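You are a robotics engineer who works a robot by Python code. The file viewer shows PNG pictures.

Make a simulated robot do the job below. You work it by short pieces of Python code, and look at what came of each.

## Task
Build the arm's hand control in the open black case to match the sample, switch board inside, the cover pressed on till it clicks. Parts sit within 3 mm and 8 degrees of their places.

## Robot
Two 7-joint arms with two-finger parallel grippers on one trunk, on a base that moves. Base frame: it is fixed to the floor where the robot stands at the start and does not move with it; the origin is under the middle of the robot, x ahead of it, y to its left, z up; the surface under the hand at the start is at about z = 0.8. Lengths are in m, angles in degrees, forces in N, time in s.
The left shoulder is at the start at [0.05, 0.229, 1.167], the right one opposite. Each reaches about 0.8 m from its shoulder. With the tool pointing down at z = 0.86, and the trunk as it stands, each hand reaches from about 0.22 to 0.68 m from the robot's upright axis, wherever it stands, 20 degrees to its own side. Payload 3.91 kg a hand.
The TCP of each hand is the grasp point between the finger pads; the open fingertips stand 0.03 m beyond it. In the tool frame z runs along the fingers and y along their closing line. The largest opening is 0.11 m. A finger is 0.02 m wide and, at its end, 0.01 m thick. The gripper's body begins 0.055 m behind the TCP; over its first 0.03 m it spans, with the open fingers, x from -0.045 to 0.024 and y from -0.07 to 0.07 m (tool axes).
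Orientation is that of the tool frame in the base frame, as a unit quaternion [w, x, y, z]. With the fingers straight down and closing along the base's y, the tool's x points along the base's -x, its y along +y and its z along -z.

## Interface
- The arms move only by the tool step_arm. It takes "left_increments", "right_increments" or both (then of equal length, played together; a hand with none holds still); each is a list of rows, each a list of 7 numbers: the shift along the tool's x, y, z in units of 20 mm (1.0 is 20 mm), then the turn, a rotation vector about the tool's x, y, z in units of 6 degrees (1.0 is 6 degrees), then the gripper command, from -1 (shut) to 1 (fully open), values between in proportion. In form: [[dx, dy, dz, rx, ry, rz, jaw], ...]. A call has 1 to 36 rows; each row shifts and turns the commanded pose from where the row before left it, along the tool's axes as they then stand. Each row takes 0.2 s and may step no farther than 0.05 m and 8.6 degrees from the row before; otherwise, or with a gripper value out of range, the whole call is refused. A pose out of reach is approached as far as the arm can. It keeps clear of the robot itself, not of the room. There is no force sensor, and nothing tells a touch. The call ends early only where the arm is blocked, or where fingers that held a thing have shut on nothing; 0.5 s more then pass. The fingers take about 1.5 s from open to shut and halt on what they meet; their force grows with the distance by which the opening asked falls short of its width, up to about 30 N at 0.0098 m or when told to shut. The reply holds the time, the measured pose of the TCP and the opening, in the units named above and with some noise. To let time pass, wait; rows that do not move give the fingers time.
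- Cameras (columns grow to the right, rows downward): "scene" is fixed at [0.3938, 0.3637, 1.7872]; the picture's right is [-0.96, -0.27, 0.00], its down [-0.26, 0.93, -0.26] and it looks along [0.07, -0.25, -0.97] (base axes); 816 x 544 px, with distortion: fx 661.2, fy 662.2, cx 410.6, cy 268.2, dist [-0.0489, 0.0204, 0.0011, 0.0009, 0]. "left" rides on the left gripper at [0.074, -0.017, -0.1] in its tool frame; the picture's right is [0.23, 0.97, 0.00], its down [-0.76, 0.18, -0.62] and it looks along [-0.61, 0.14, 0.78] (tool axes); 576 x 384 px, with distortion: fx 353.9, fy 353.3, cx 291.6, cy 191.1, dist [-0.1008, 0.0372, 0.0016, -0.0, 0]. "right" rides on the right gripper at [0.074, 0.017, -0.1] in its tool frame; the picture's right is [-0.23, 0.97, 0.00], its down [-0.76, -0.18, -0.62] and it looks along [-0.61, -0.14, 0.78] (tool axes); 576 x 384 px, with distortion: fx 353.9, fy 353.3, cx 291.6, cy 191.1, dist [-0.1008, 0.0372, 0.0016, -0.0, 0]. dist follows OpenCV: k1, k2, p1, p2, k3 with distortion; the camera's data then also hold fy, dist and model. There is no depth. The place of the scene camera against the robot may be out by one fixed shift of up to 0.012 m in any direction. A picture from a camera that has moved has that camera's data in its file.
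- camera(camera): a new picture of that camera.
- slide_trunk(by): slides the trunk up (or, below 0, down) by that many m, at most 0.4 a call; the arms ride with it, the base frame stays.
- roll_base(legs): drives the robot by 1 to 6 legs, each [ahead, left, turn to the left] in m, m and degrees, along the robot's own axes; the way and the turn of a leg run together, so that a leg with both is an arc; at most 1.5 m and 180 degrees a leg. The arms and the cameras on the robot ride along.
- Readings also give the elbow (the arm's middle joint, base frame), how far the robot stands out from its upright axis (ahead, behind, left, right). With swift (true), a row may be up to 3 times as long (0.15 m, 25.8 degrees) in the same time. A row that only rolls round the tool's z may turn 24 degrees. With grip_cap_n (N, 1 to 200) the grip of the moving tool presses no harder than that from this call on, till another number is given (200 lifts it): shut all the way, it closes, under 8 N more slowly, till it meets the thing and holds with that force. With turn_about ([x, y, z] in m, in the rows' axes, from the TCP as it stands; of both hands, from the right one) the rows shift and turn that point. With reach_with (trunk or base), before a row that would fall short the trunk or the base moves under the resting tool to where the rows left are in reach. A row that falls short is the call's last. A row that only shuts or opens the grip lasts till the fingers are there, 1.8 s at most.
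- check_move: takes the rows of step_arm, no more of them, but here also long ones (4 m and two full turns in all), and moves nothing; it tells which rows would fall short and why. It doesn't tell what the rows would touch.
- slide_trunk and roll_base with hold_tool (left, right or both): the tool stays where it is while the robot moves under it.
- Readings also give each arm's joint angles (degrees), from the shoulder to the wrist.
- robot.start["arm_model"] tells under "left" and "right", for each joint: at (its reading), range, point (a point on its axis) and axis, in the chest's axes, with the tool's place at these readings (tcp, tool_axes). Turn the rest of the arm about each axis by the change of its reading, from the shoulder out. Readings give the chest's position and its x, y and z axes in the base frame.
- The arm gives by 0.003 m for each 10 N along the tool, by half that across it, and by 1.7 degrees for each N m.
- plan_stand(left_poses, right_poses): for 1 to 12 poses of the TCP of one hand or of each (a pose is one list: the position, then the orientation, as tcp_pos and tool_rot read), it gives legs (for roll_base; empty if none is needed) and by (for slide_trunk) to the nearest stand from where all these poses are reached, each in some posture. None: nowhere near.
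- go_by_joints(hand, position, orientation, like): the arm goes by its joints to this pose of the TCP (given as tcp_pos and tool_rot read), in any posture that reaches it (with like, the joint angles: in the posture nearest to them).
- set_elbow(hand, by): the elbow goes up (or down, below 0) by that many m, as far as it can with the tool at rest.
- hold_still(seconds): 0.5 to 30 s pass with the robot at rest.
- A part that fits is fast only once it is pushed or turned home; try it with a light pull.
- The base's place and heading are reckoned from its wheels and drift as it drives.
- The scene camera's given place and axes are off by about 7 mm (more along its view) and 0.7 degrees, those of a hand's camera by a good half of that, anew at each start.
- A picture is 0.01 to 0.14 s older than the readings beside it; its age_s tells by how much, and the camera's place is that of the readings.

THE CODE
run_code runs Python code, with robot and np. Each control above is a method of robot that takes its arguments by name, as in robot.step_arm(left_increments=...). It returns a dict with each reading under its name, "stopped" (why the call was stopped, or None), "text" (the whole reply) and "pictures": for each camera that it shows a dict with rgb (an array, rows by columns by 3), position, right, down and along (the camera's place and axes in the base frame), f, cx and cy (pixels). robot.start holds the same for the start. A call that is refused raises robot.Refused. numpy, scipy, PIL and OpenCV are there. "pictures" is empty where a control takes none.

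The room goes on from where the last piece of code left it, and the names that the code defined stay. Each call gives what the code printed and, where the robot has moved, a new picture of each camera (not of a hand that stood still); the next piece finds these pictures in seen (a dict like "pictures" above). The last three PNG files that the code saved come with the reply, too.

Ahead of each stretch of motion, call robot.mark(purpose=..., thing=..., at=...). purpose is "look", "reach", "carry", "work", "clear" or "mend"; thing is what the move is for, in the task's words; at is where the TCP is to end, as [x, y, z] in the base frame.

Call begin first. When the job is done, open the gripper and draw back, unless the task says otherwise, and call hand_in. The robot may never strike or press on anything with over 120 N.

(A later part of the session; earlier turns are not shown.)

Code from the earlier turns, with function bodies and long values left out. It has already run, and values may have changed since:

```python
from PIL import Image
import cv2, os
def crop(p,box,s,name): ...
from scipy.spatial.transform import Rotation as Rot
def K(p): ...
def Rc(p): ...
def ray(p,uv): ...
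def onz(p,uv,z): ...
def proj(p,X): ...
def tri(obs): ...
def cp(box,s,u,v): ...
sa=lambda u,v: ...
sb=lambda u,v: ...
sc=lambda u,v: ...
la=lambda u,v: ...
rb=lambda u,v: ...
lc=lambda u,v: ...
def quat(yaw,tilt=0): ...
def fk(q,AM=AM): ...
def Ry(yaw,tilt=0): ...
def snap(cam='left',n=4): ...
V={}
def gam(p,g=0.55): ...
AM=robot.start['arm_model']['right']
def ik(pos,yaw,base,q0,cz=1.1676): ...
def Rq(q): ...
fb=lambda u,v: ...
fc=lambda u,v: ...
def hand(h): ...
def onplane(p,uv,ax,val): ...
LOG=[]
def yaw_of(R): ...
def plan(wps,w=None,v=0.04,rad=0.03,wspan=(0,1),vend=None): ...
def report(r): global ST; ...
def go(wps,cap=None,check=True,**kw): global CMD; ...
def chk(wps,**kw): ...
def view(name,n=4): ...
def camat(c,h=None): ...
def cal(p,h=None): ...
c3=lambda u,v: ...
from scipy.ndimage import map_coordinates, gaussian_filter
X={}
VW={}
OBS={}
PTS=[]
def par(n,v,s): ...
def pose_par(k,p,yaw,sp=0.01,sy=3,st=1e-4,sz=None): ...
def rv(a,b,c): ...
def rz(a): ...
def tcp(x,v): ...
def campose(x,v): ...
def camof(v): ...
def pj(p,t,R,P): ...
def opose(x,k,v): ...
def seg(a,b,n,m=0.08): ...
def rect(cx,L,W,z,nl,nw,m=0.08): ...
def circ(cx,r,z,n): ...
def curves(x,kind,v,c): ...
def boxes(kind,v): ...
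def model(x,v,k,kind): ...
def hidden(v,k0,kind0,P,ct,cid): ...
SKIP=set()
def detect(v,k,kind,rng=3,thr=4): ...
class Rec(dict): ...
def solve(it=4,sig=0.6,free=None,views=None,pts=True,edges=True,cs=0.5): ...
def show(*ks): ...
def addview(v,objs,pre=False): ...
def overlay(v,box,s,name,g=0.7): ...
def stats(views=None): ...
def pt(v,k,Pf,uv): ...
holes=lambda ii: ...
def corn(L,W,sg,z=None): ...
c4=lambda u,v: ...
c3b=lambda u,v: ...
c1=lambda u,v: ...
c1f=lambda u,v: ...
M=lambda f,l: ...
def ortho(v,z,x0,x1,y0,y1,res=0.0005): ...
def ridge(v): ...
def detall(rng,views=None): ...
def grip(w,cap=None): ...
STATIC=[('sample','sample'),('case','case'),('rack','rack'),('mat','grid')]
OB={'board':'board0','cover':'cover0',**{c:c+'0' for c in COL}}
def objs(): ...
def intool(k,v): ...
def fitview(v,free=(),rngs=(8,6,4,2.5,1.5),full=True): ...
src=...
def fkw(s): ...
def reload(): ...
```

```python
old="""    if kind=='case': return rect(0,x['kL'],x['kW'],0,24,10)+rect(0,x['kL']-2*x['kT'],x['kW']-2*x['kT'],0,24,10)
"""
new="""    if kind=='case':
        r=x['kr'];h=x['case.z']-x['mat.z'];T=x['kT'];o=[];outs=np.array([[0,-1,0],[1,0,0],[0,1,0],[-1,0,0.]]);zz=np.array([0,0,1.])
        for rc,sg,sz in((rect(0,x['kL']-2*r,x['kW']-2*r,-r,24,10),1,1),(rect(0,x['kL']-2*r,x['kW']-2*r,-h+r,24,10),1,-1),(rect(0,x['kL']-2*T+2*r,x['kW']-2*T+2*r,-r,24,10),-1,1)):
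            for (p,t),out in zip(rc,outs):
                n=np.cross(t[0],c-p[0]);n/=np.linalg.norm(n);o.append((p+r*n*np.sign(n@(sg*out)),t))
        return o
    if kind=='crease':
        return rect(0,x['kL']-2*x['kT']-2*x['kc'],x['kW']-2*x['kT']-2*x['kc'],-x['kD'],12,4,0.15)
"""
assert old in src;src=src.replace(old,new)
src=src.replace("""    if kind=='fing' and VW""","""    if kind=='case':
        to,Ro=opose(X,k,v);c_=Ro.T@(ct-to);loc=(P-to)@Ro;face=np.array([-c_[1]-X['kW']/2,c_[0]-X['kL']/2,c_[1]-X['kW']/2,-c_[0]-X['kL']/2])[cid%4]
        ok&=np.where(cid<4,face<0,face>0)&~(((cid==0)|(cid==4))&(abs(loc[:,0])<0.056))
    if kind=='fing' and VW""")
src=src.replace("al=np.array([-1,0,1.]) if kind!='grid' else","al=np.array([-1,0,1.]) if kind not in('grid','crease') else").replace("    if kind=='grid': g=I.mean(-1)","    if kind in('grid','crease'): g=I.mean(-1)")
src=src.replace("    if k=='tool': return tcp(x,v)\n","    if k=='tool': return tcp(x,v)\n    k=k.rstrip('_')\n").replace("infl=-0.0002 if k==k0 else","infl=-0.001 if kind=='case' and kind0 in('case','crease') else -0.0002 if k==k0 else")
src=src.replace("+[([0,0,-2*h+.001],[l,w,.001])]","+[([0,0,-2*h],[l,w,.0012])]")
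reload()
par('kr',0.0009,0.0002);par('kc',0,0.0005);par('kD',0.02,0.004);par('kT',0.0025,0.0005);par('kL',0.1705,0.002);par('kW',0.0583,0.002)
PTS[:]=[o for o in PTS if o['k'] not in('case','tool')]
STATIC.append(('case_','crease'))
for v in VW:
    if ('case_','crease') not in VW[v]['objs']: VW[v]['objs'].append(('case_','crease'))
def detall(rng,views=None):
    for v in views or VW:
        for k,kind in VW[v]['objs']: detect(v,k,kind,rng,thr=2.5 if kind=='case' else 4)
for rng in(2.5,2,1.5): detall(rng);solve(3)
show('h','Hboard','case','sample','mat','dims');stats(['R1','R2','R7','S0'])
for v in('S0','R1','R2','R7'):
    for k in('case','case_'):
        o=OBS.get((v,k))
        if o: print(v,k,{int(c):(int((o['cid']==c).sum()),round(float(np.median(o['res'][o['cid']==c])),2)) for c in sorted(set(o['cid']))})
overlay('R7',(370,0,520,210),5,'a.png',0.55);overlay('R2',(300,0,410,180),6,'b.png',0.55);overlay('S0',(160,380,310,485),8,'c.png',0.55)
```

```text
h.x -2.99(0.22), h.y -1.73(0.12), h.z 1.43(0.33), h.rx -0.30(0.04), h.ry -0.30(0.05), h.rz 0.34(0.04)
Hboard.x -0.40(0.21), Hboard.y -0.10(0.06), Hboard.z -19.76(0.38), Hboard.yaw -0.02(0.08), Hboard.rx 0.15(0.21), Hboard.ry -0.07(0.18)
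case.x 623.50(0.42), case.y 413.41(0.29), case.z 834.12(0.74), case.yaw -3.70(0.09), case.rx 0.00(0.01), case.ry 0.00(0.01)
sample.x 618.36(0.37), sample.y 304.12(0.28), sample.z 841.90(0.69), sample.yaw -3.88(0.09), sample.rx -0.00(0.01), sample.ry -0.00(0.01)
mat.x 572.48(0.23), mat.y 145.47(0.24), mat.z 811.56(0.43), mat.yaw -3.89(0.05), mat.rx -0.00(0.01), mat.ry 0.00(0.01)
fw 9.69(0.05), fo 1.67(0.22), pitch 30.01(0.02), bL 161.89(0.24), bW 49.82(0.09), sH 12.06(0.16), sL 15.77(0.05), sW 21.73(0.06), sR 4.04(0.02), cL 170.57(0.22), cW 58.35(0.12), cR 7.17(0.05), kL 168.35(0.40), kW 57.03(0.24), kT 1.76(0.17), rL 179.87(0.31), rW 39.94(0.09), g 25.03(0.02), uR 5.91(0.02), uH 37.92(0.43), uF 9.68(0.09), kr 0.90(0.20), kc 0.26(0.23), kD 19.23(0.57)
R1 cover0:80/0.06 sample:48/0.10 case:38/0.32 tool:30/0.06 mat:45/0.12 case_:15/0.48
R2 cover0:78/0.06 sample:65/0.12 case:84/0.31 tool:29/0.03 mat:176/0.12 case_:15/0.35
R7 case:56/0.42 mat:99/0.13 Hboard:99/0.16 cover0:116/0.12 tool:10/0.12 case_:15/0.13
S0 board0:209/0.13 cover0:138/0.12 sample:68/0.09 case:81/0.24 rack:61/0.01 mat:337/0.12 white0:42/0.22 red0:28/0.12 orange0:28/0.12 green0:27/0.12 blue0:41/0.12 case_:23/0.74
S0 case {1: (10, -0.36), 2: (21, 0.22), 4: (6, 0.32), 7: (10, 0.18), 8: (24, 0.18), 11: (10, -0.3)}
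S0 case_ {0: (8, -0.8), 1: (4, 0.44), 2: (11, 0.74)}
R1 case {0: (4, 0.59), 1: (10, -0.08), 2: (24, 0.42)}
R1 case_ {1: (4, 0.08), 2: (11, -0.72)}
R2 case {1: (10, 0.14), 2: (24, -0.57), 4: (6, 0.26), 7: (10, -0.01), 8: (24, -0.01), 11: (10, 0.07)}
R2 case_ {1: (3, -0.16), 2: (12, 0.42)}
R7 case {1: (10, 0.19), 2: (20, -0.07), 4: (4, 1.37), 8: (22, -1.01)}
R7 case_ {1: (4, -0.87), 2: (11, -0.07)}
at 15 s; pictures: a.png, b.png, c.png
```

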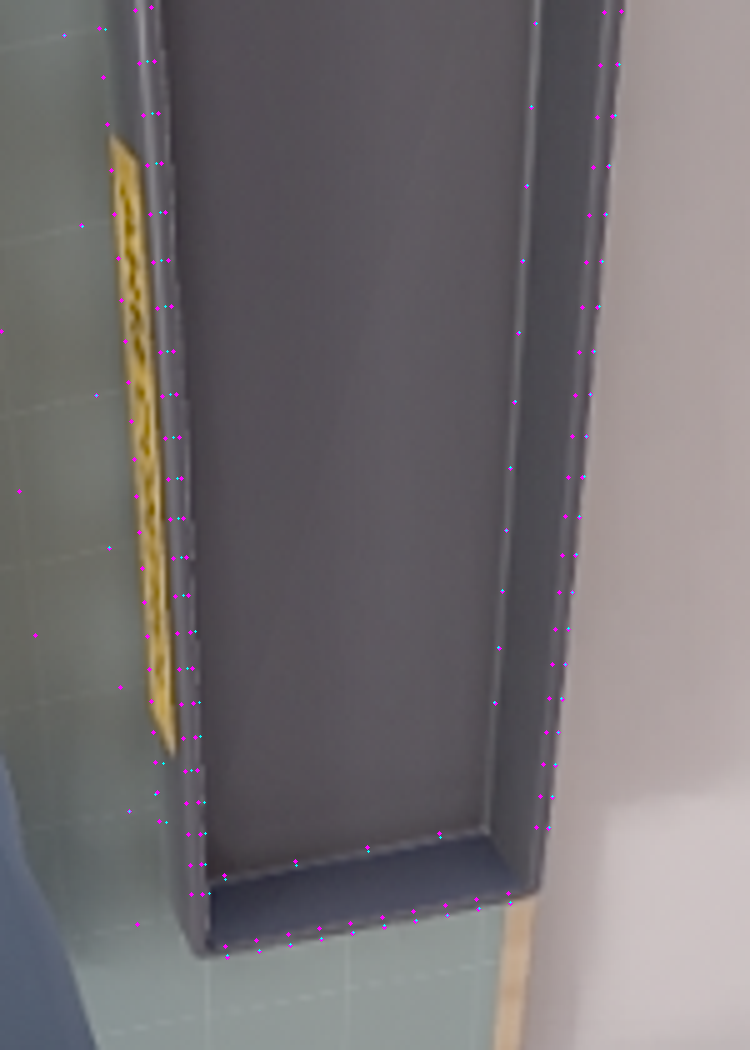

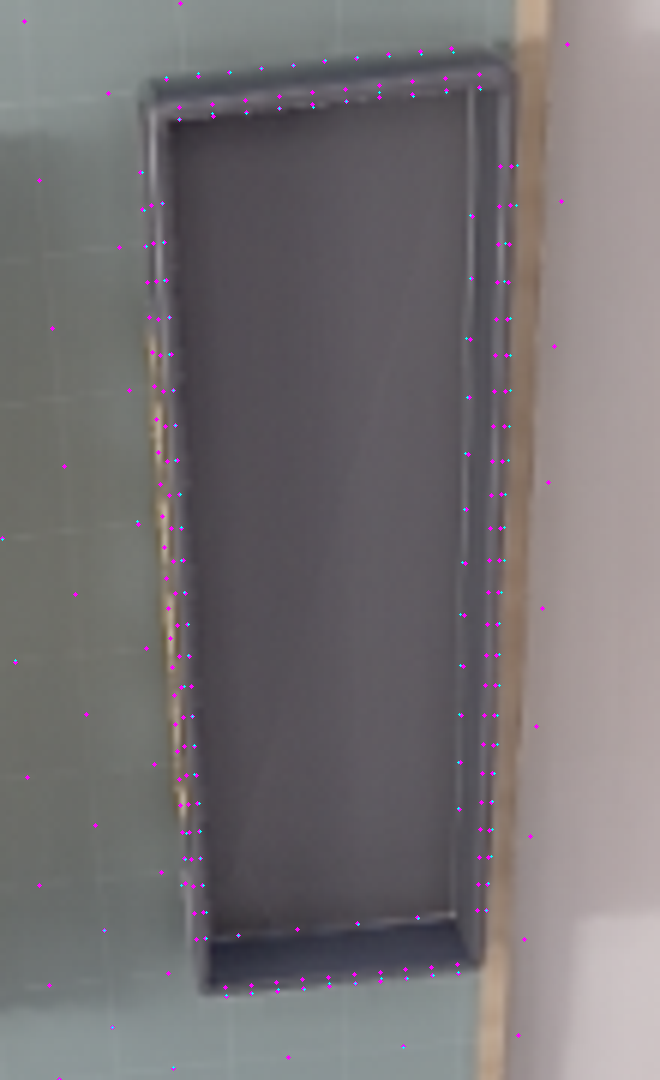

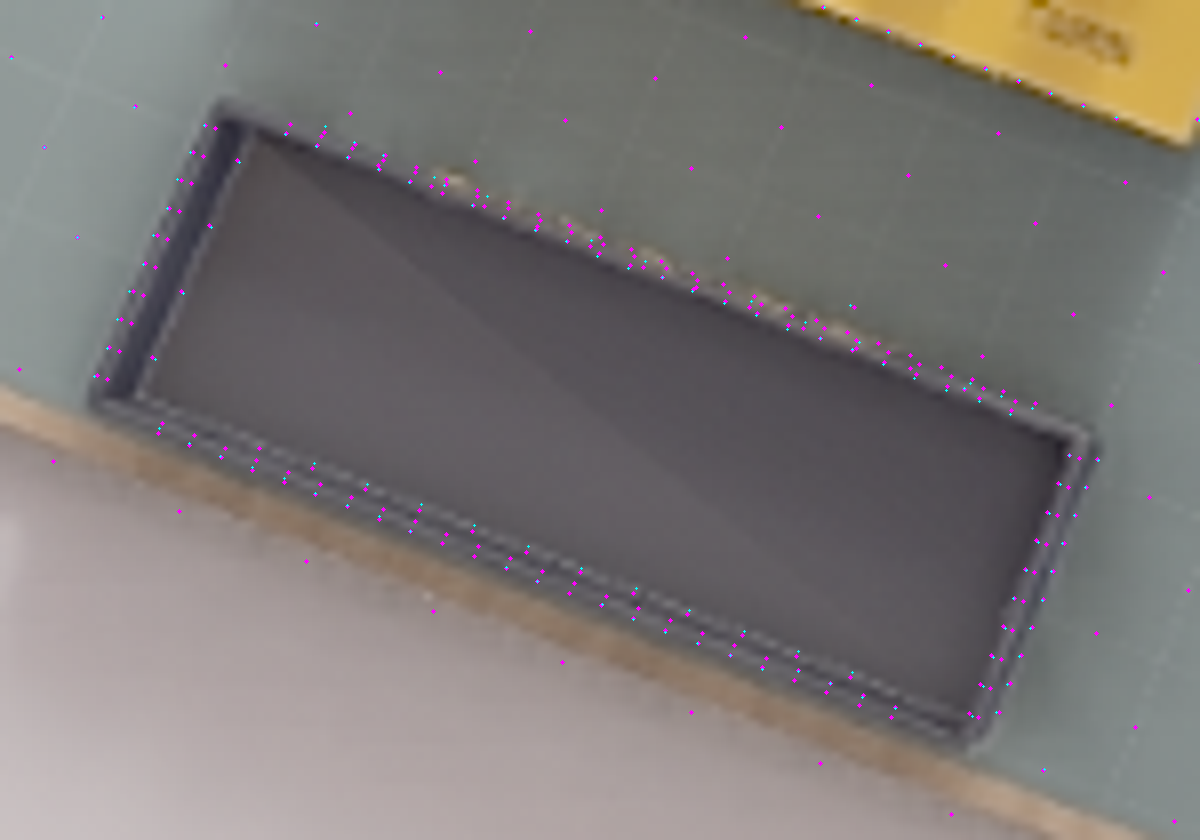

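```python
def profiles(views,ctr,yaw,name):
    Rk=rz(np.radians(yaw));W_,H_=360,230;im=np.full((H_*len(views),W_*4,3),255,np.uint8);s=np.linspace(-0.009,0.009,W_)
    for i,v in enumerate(views):
        c=camof(v);img=V[v]['img']
        for j,(ax,sg) in enumerate([(1,-1),(1,1),(0,-1),(0,1)]):
            cen=sg*((0.0852 if ax==0 else 0.0292)-0.0015)
            for a in np.arange(-9,10): cv2.line(im,(j*W_+int(W_/2+a*20),i*H_+15),(j*W_+int(W_/2+a*20),i*H_+H_-5),(225,225,225),1)
            for a in(-1.5,1.5): cv2.line(im,(j*W_+int(W_/2+a*20),i*H_+15),(j*W_+int(W_/2+a*20),i*H_+H_-5),(0,0,0),1)
            for al,col in([(np.linspace(-.02,.02,40),(200,0,0))] if ax==0 else [(np.linspace(-.078,-.052,40),(200,0,0)),(np.linspace(.052,.072,40),(0,0,220))]):
                Pq=np.zeros((len(s),len(al),3));Pq[...,ax]=cen+s[:,None];Pq[...,1-ax]=al[None]
                uv=proj(c,Pq.reshape(-1,3)@Rk.T+ctr);g=map_coordinates(img.mean(-1),[uv[:,1],uv[:,0]],order=3,mode='nearest').reshape(len(s),-1).mean(1)
                y=i*H_+H_-5-np.clip((np.log(np.maximum(g,1))-np.log(15))/np.log(12),0,1)*(H_-20)
                cv2.polylines(im,[np.c_[j*W_+np.arange(W_),y].astype(np.int32)],False,col,1,cv2.LINE_AA)
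            cv2.putText(im,'%s %s%s'%(v,'-+'[sg>0],'xy'[ax]),(j*W_+5,i*H_+14),0,0.5,(0,0,0))
    Image.fromarray(im).save(name)
profiles(['S0','R1','R2','R7'],[0.6230,0.4134,0.8335],-3.88,'a.png')
```

```text
at 15 s; pictures: a.png
```

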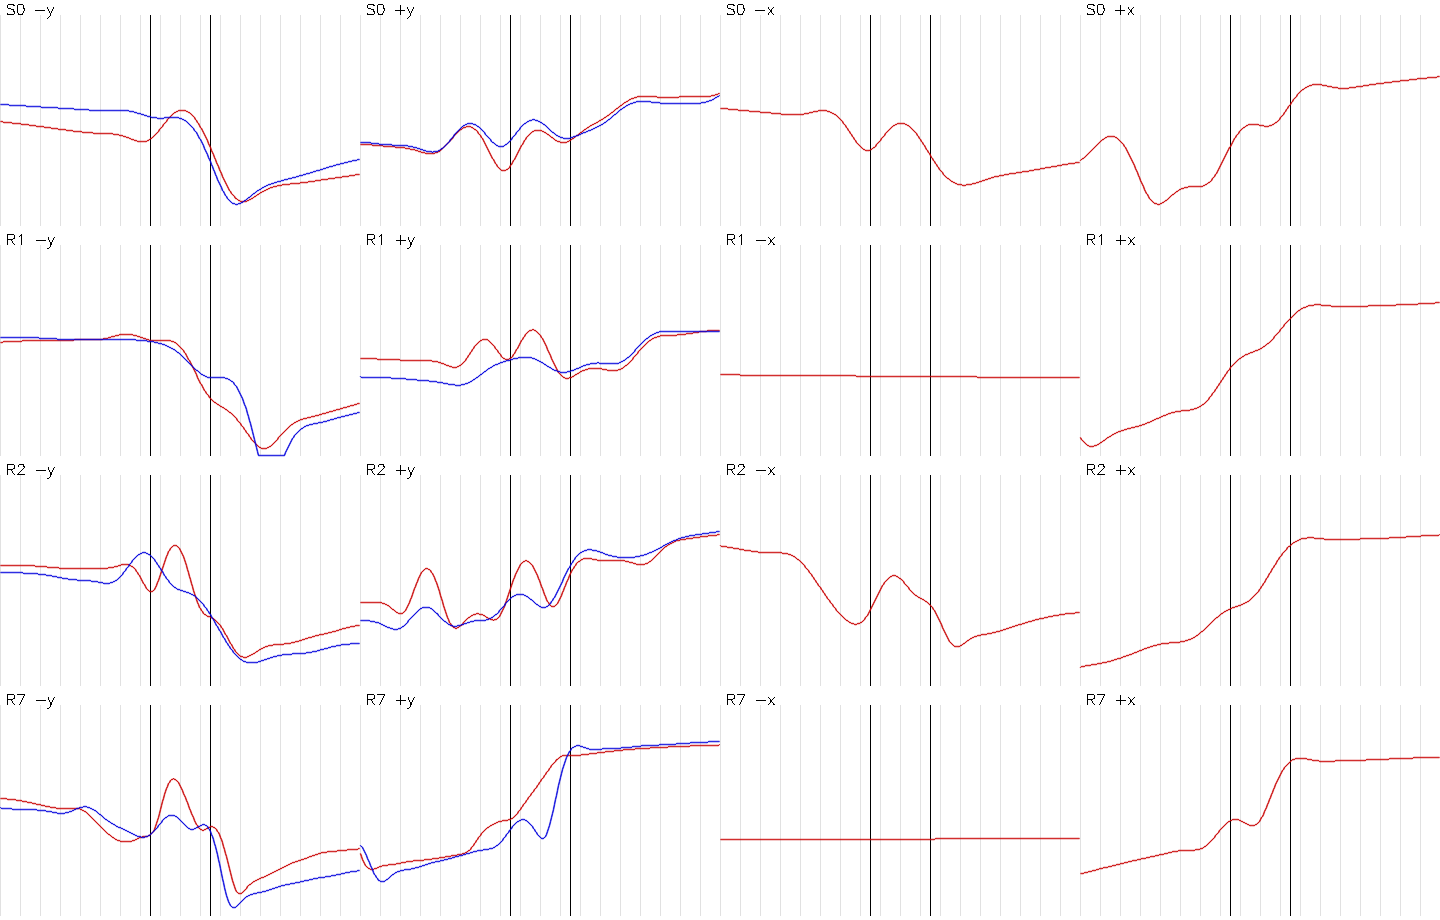

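```python
par('kr',0.0012,0.0002);par('kT',0.003,0.00002);par('kL',0.1704,0.00005);par('kW',0.0584,0.00003);par('kc',0,0.0005)
pose_par('case',[0.6230,0.4134,0.8335],-3.88,sp=0.001,sy=0.1)
for rng in(1.5,1.2): detall(rng);solve(3)
show('h','Hboard','case','mat','kr','kc','kD')
go([[0.6234,0.4134,0.905,-3.88],[0.6234,0.4134,0.875,-3.88]],v=0.03);view('R8')
fitview('R8');show('Hboard','case')
def rel(a,b,v):
    ta,Ra=opose(X,a,v);tb,Rb=opose(X,b,v);return ((ta-tb)*1000).round(2),np.degrees(Rot.from_matrix(Ra@Rb.T).as_rotvec()).round(2)
print(rel('Hboard','case','R8'))
overlay('R8',(0,0,460,300),3,'a.png',0.55)
```

```text
h.x -2.92(0.21), h.y -1.70(0.12), h.z 1.40(0.31), h.rx -0.30(0.04), h.ry -0.31(0.05), h.rz 0.35(0.04)
Hboard.x -0.41(0.20), Hboard.y -0.10(0.06), Hboard.z -19.71(0.36), Hboard.yaw -0.02(0.08), Hboard.rx 0.15(0.21), Hboard.ry -0.10(0.18)
case.x 623.64(0.35), case.y 413.25(0.27), case.z 832.92(0.49), case.yaw -3.80(0.07), case.rx -0.00(0.01), case.ry 0.00(0.01)
mat.x 572.52(0.22), mat.y 145.50(0.23), mat.z 811.57(0.41), mat.yaw -3.90(0.04), mat.rx -0.00(0.01), mat.ry 0.00(0.01)
kr 1.23(0.20)
kc -0.08(0.19)
kD 17.84(0.52)
t 17.4 cmd [ 0.6234  0.4134  0.875  -3.88  ] err mm [-1.3  0.7 -0.5] deg [-0.01 -0.23 -0.25] w 0.0214 stop None
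   q [86.3, 31.1, -103.1, 82.3, -91.5, 74.6, -99.0] elbow [0.5359, 0.1385, 1.1449] chest [0.0855, 0.3366, 1.1665]
R8 cam-based tcp err mm [0.1 0.5 1.5] [-0.03 -0.38 -0.18]
R8 fit tcp [0.6229 0.4139 0.8751] err mm [-0.53  0.55  0.11] deg [-0.01 -0.29 -0.16]
R8 sample:27/0.14 mat:10/0.11 Hboard:99/0.20 cover0:15/0.12 tool:10/0.10 case:9/0.22
Hboard.x -0.46(0.19), Hboard.y -0.12(0.05), Hboard.z -19.72(0.34), Hboard.yaw -0.01(0.07), Hboard.rx 0.40(0.19), Hboard.ry -0.10(0.15)
case.x 623.67(0.32), case.y 413.27(0.24), case.z 832.88(0.48), case.yaw -3.82(0.06), case.rx -0.00(0.01), case.ry 0.00(0.01)
(array([-1.17,  0.59, 22.5 ]), array([ 0.38, -0.42, -0.22]))
at 17 s; pictures: scene, right, a.png
```

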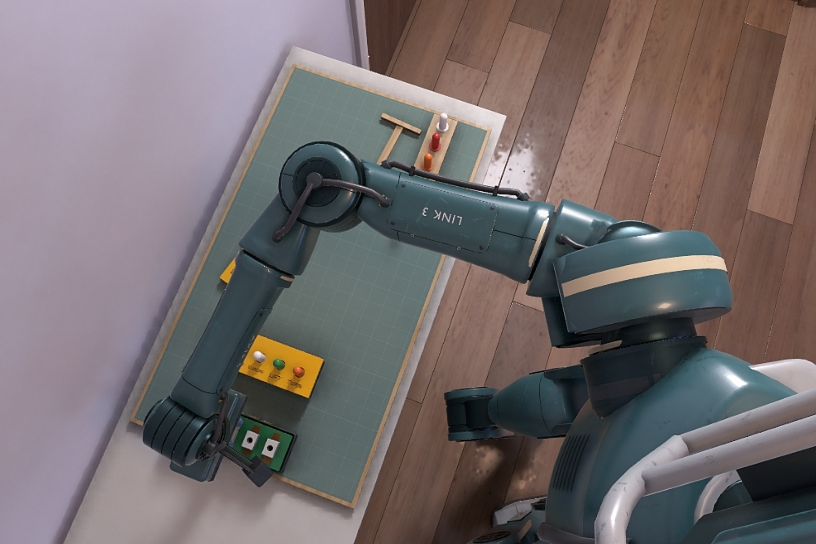

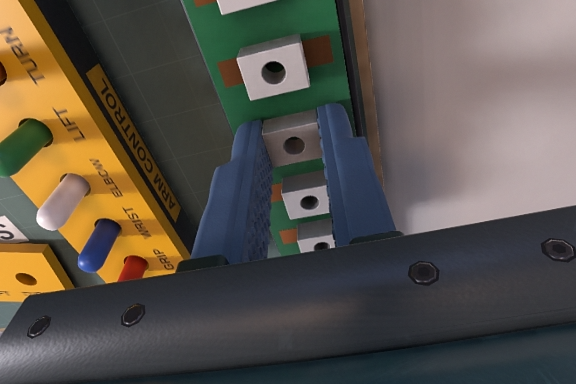

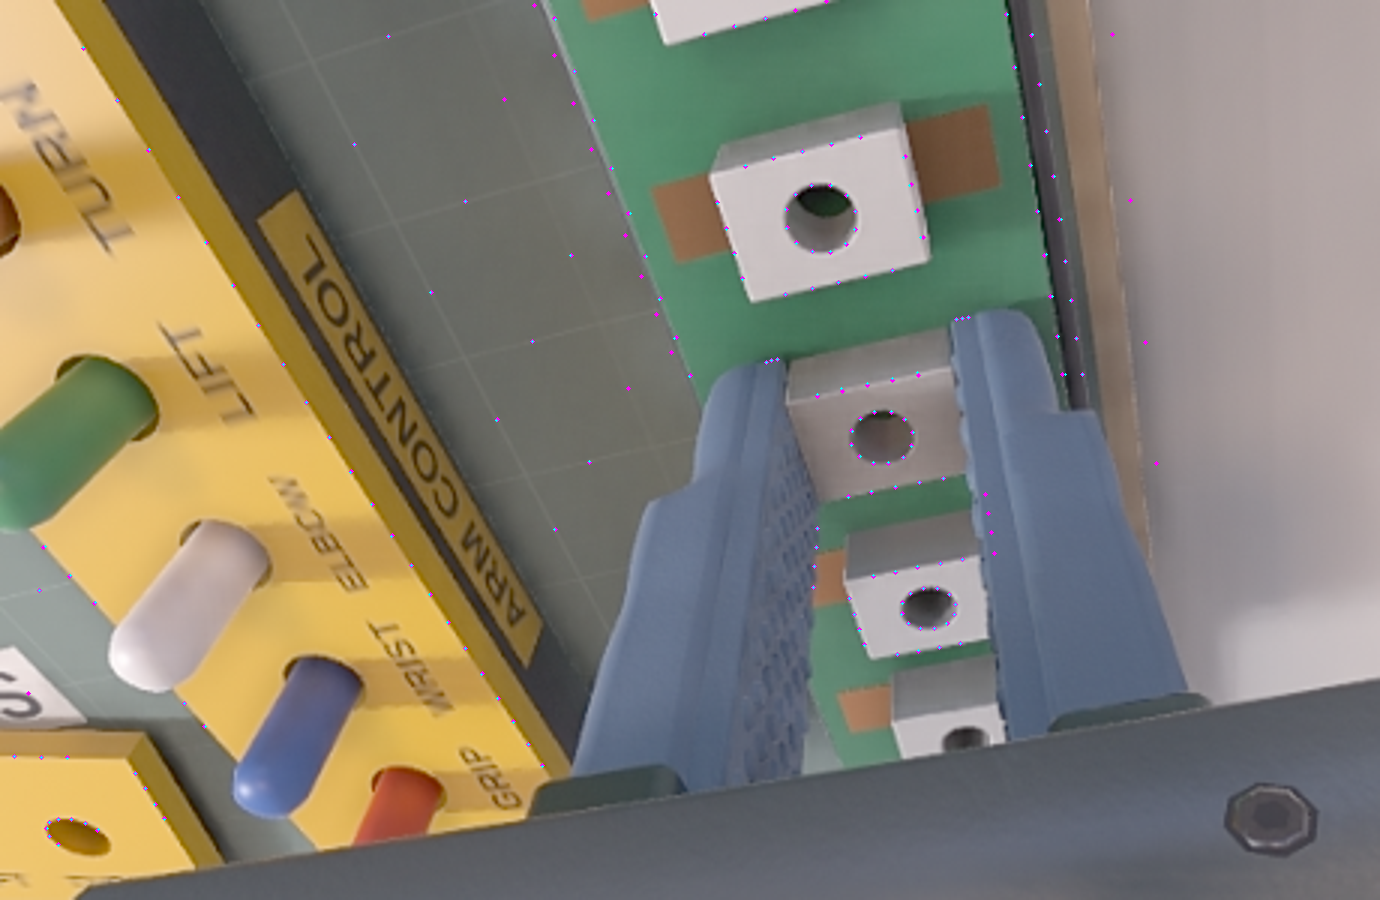

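```python
src=src.replace("def campose(x,v):\n","def campose(x,v):\n    if VW[v]['cam']=='scene': return tcp(x,'S0')\n").replace("a,B=tcp(x,v);B=B@FLIP","a,B=tcp(x,VW[v].get('hand',v));B=B@FLIP")
src=src.replace("    idx=np.where(ok)[0]\n","    if 'roi' in VW[v]: ok&=np.array([cv2.pointPolygonTest(np.array(VW[v]['roi'],np.float32),(float(a),float(b)),False)>0 for a,b in uv])\n    idx=np.where(ok)[0]\n")
reload()
V['S2']=snap('scene',6);VW['S2']=dict(cam='scene',hand='R8',objs=[('Hboard','board'),('case','case')],roi=[(250,410),(305,425),(290,470),(272,462),(238,445)])
detect('S2','Hboard','board',2)
o=OBS[('S2','Hboard')];P_,_,_,ct,cR=model(X,'S2','Hboard','board');r0=((pj(V['S2'],ct,cR,P_[o['idx']])-o['uv'])*o['n']).sum(1)
J=np.array([((pj(V['S2'],ct,cR,P_[o['idx']]+d)-o['uv'])*o['n']).sum(1)-r0 for d in np.eye(3)[:2]*1e-3]).T
print(len(r0),'shift mm',-np.linalg.lstsq(J,r0,rcond=None)[0])
solve(3);print(rel('Hboard','case','R8'))
overlay('S2',(220,400,310,485),12,'a.png',0.55)
```

```text
77 shift mm [ 0.3094 -0.0544]
(array([-1.01,  0.56, 22.46]), array([ 0.39, -0.42, -0.23]))
at 17 s; pictures: a.png
```

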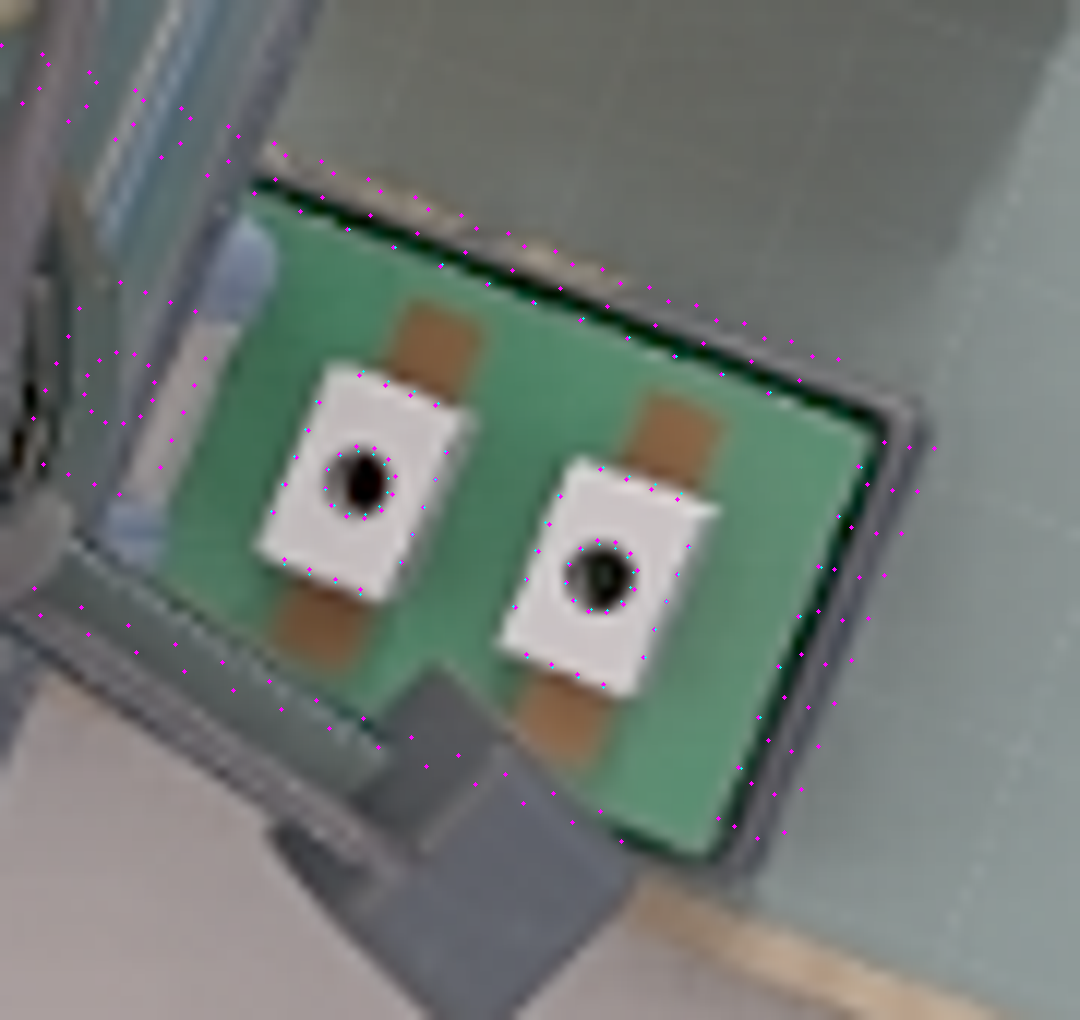

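```python
go([[0.6240,0.4128,0.871,-3.68],[0.6240,0.4128,0.8635,-3.68]],v=0.003,rad=0.002);view('R9')
pose_par('Hboard2',[X['Hboard.x'],X['Hboard.y'],X['Hboard.z']],0,sp=0.001,sy=1,st=0.02);OB['board']='Hboard2'
fitview('R9',free=['Hboard2']);show('Hboard','Hboard2','case');print(rel('Hboard2','case','R9'))
V['S3']=snap('scene');crop(gam(V['S3']),(220,400,310,485),10,'b.png')
overlay('R9',(0,0,460,300),3,'a.png',0.55)
```

```text
t 18.8 cmd [ 0.624   0.4128  0.8635 -3.68  ] err mm [-0.8  0.6  4.4] deg [-0.11  0.12 -0.1 ] w 0.0214 stop None
   q [85.3, 30.7, -103.3, 81.1, -91.6, 74.2, -100.2] elbow [0.5372, 0.1398, 1.142] chest [0.0845, 0.3362, 1.1667]
R9 cam-based tcp err mm [-0.5  0.4  3.5] [-0.16  0.03  0.1 ]
R9 fit tcp [0.6241 0.413  0.8668] err mm [0.08 0.21 3.32] deg [-0.18  0.08  0.09]
R9 sample:24/0.01 case:8/0.11 mat:9/0.18 Hboard2:97/0.11 cover0:9/0.08 tool:10/0.10
Hboard.x -0.40(0.17), Hboard.y -0.14(0.05), Hboard.z -19.85(0.31), Hboard.yaw 0.02(0.07), Hboard.rx 0.42(0.18), Hboard.ry -0.15(0.15)
Hboard2.x -0.61(0.19), Hboard2.y -0.09(0.07), Hboard2.z -19.54(0.34), Hboard2.yaw 0.06(0.11), Hboard2.rx 0.29(0.28), Hboard2.ry 0.25(0.22)
case.x 623.51(0.30), case.y 413.28(0.22), case.z 832.81(0.46), case.yaw -3.83(0.06), case.rx -0.00(0.01), case.ry 0.00(0.01)
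(array([-0.06, -0.38, 14.47]), array([0.12, 0.31, 0.3 ]))
at 19 s; pictures: scene, right, b.png, a.png
```

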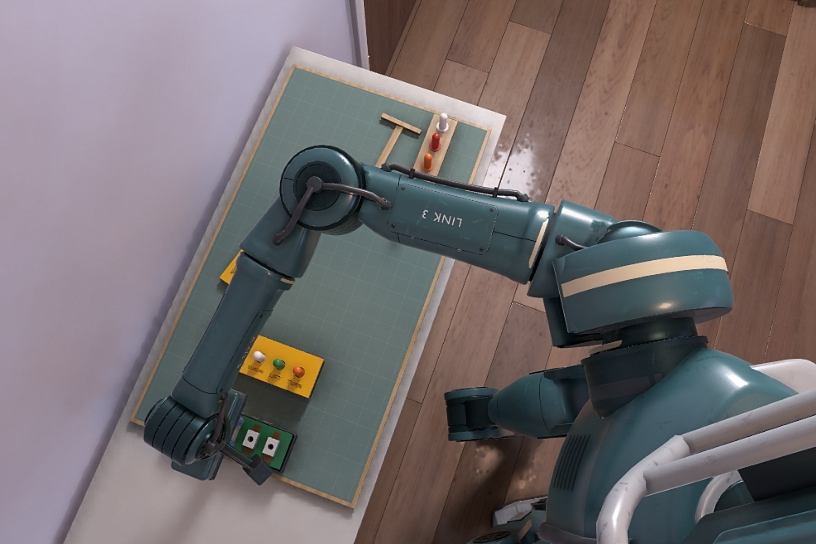

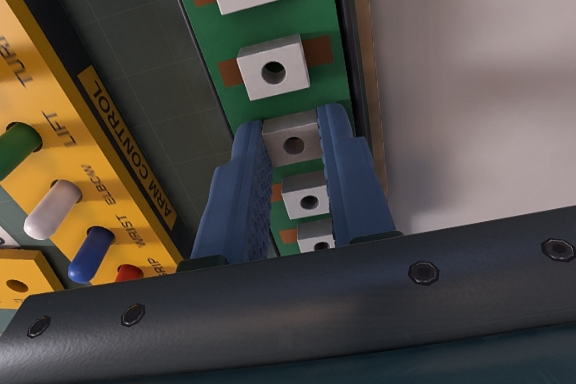

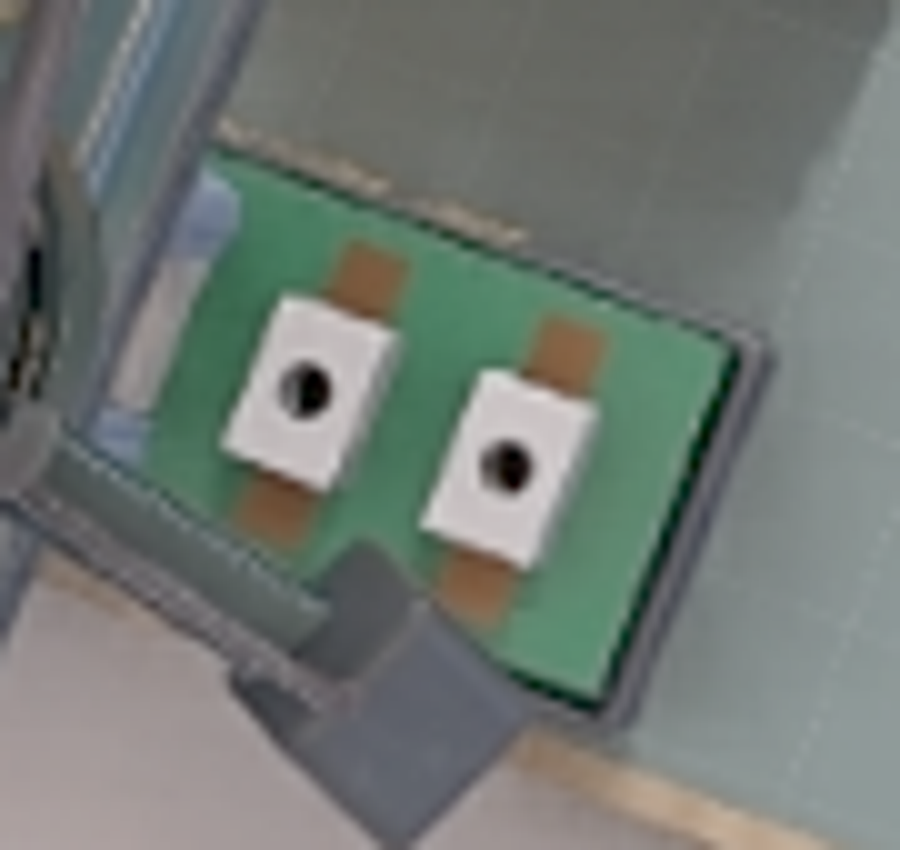

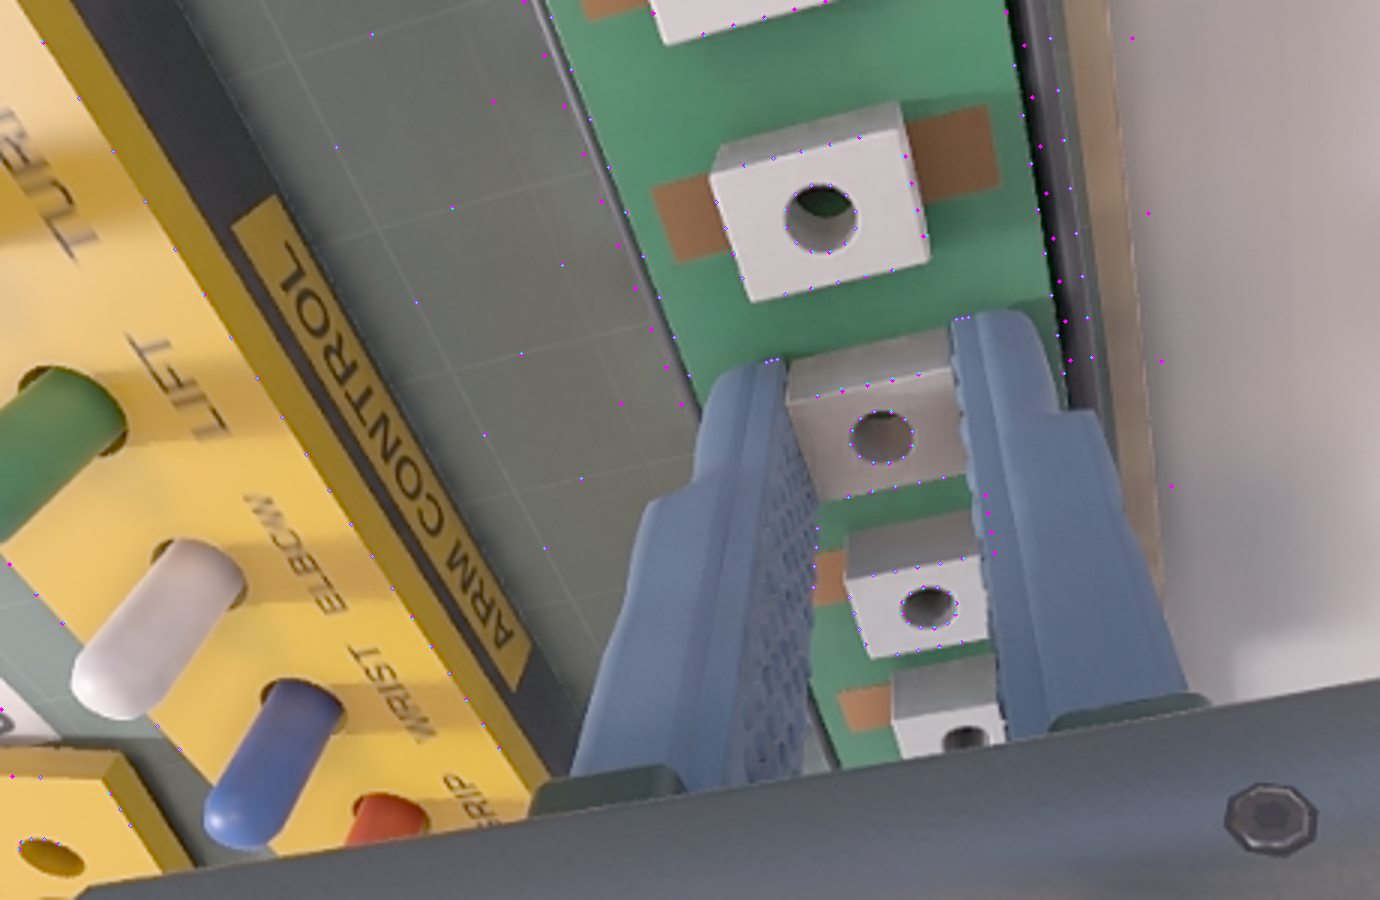

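```python
def prof2(views,ctr,yaw,name,als,half=0.025,ax=1):
    Rk=rz(np.radians(yaw));W_,H_=720,260;im=np.full((H_*len(views),W_*2,3),255,np.uint8);s=np.linspace(-0.009,0.009,W_)
    for i,v in enumerate(views):
        c=camof(v);img=V[v]['img']
        for j,sg in enumerate([-1,1]):
            cen=sg*half
            for a in np.arange(-9,10): cv2.line(im,(j*W_+int(W_/2+a*40),i*H_+15),(j*W_+int(W_/2+a*40),i*H_+H_-5),(225,225,225) if a else (0,0,0),1)
            for (a0,a1),col in zip(als[i] if isinstance(als[0],list) else als,[(200,0,0),(0,150,0),(0,0,220)]):
                al=np.linspace(a0,a1,40);Pq=np.zeros((len(s),len(al),3));Pq[...,ax]=cen+s[:,None];Pq[...,1-ax]=al[None]
                uv=proj(c,Pq.reshape(-1,3)@Rk.T+ctr);g=map_coordinates(img.mean(-1),[uv[:,1],uv[:,0]],order=3,mode='nearest').reshape(len(s),-1).mean(1)
                y=i*H_+H_-5-np.clip(g/130,0,1)*(H_-20)
                cv2.polylines(im,[np.c_[j*W_+np.arange(W_),y].astype(np.int32)],False,col,1,cv2.LINE_AA)
            cv2.putText(im,'%s %s%s  cam %s'%(v,'-+'[sg>0],'xy'[ax],(Rk.T@(c['position']-ctr)*1000).round()),(j*W_+5,i*H_+14),0,0.5,(0,0,0))
    Image.fromarray(im).save(name)
VW['S3']=dict(VW['S2'],hand='R9',objs=[('Hboard2','board'),('case','case')]);detect('S3','Hboard2','board',2);solve(3)
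ctr=np.array([X['case.x'],X['case.y'],0.8333]);print(ctr,rel('Hboard2','case','R9'))
prof2(['R9','R8','R7','S3'],ctr,-3.85,'a.png',[[(-.045,-.033),(-.028,-.015)],[(-.045,-.033),(-.028,-.015)],[(-.07,-.05),(-.02,.02),(.05,.075)],[(-.078,-.06),(-.04,-.02)]])
crop(gam(V['R9'],0.55),(160,0,400,130),6,'b.png');crop(gam(V['R9'],0.55),(250,190,350,265),10,'c.png')
```

```text
[0.6235 0.4133 0.8333] (array([ 0.07, -0.38, 14.5 ]), array([0.16, 0.36, 0.27]))
at 19 s; pictures: a.png, b.png, c.png
```

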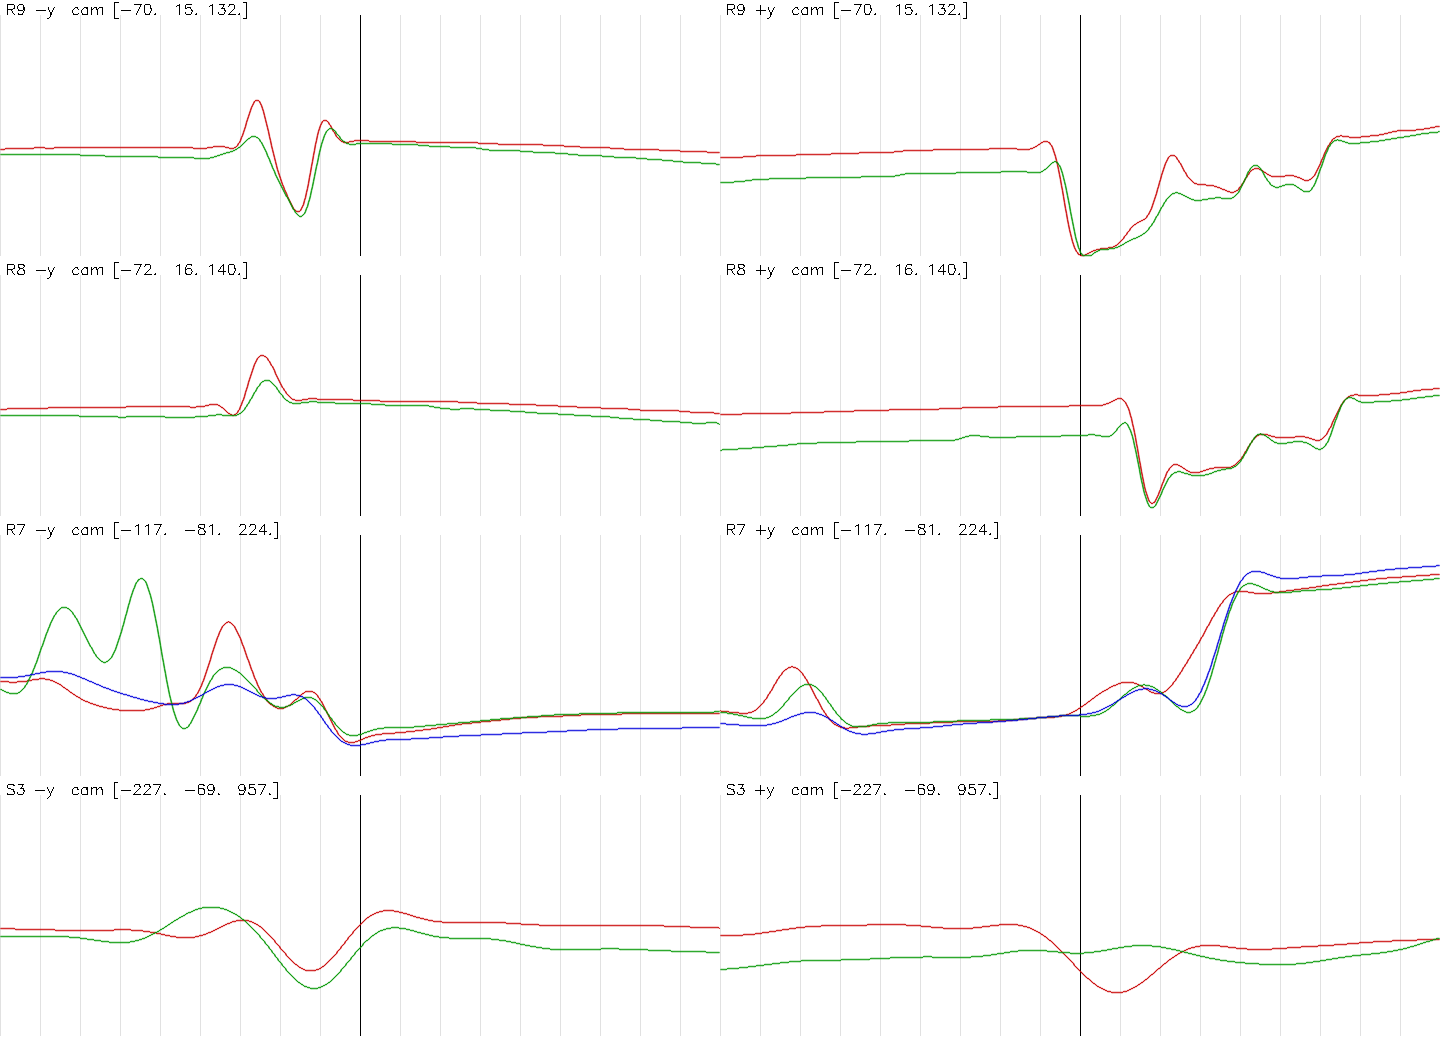

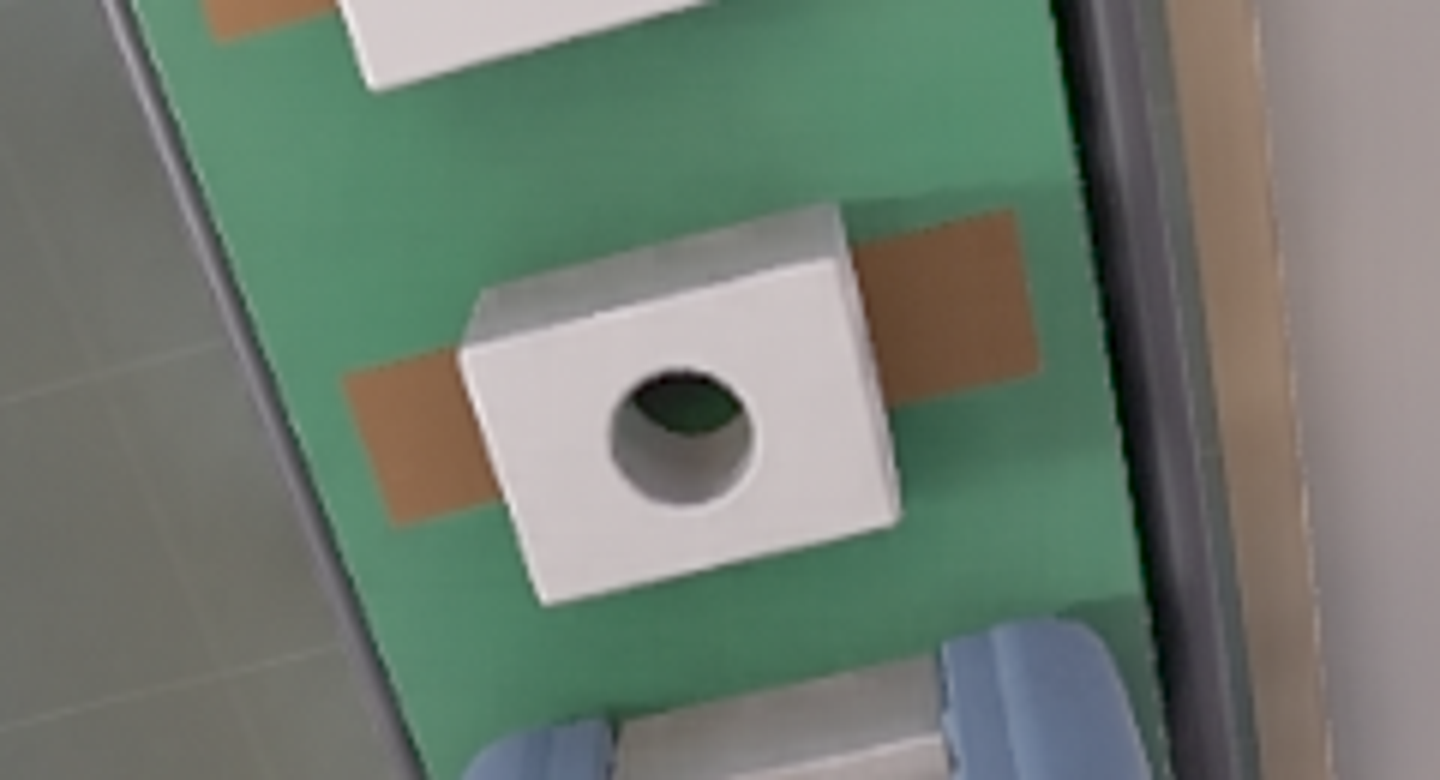

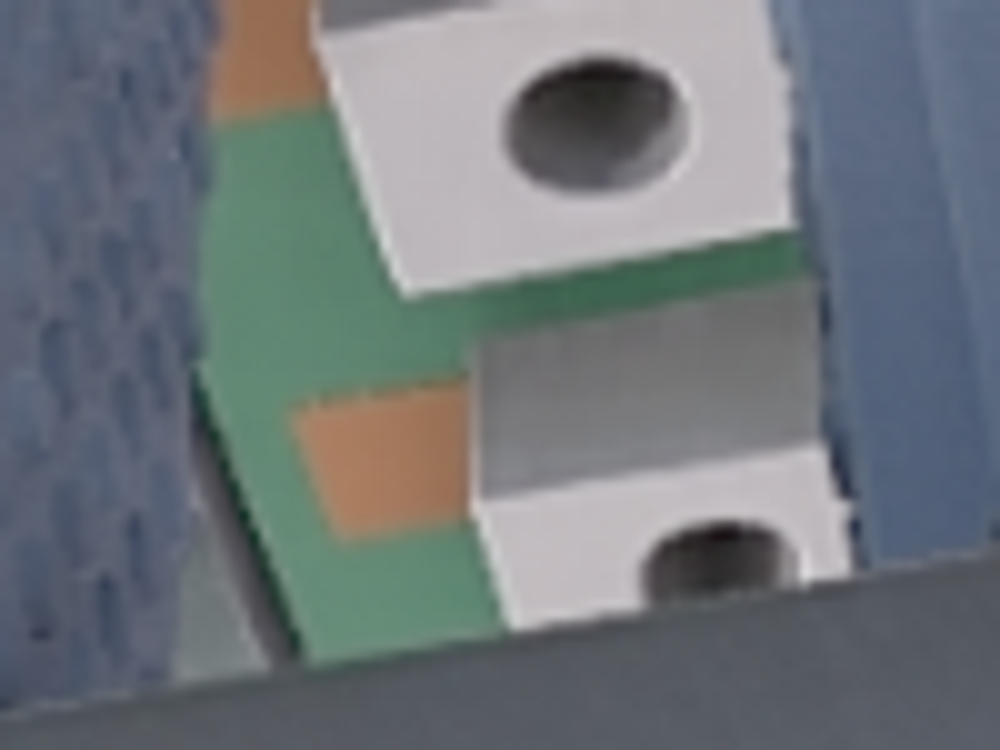

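```python
par('kL',0.1696,0.00005);par('kW',0.0576,0.00003);pose_par('case',[0.6235,0.4136,0.8328],-3.86,sp=0.002,sy=0.06)
def detall(rng,views=None):
    for v in views or VW:
        for k,kind in VW[v]['objs']: detect(v,k,kind,min(rng,1.5) if kind in('case','crease') else rng,thr=2.5 if kind=='case' else 4)
SKIP.update({('R8','case',2),('R9','case',2)})
for rng in(1.2,1.2): detall(rng);solve(3)
show('case','h');print(rel('Hboard2','case','R9'))
robot.mark(purpose='carry',thing='switch board',at=[0.624,0.4134,0.848])
go([[0.6240,0.4134,0.8690,-3.88]],v=0.004);view('R10')
pose_par('Hboard3',[X['Hboard2.x'],X['Hboard2.y'],X['Hboard2.z']],0,sp=0.0005,sy=0.3,st=0.02);OB['board']='Hboard3'
SKIP.add(('R10','case',2));fitview('R10',free=['Hboard3'])
V['S4']=snap('scene');VW['S4']=dict(VW['S2'],hand='R10',objs=[('Hboard3','board')]);detect('S4','Hboard3','board',2);solve(3)
show('Hboard3','case');print(rel('Hboard3','case','R10'))
ctr=np.array([X['case.x'],X['case.y'],0.8333])
prof2(['R9','R10'],ctr,-3.85,'a.png',[(-.045,-.033),(-.028,-.015),(.06,.075)])
```

```text
case.x 623.59(0.29), case.y 413.29(0.22), case.z 832.88(0.47), case.yaw -3.87(0.05), case.rx 0.00(0.01), case.ry 0.00(0.01)
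h.x -3.06(0.19), h.y -1.73(0.11), h.z 1.49(0.28), h.rx -0.29(0.03), h.ry -0.28(0.04), h.rz 0.33(0.04)
(array([-0.1 , -0.32, 14.54]), array([0.18, 0.32, 0.32]))
t 19.8 cmd [ 0.624   0.4134  0.869  -3.88  ] err mm [-1.  -0.4 -1.2] deg [-0.11  0.   -0.13] w 0.0214 stop None
   q [85.5, 30.9, -103.3, 81.6, -91.7, 74.1, -99.4] elbow [0.5357, 0.1373, 1.1412] chest [0.0836, 0.3359, 1.1669]
R10 cam-based tcp err mm [ 0.7 -1.3 -1.7] [-0.18 -0.22 -0.2 ]
R10 fit tcp [0.624  0.413  0.8677] err mm [-0.05 -0.43 -1.29] deg [-0.11 -0.06 -0.06]
R10 sample:26/0.04 mat:9/0.14 Hboard3:98/0.12 cover0:9/0.12 tool:10/0.06
Hboard3.x -0.54(0.15), Hboard3.y -0.11(0.06), Hboard3.z -19.64(0.27), Hboard3.yaw 0.08(0.09), Hboard3.rx 0.33(0.27), Hboard3.ry 0.27(0.20)
case.x 623.56(0.27), case.y 413.23(0.21), case.z 832.85(0.44), case.yaw -3.88(0.05), case.rx 0.00(0.01), case.ry 0.00(0.01)
(array([-0.18, -0.43, 15.13]), array([0.24, 0.18, 0.04]))
at 20 s; pictures: scene, a.png
```

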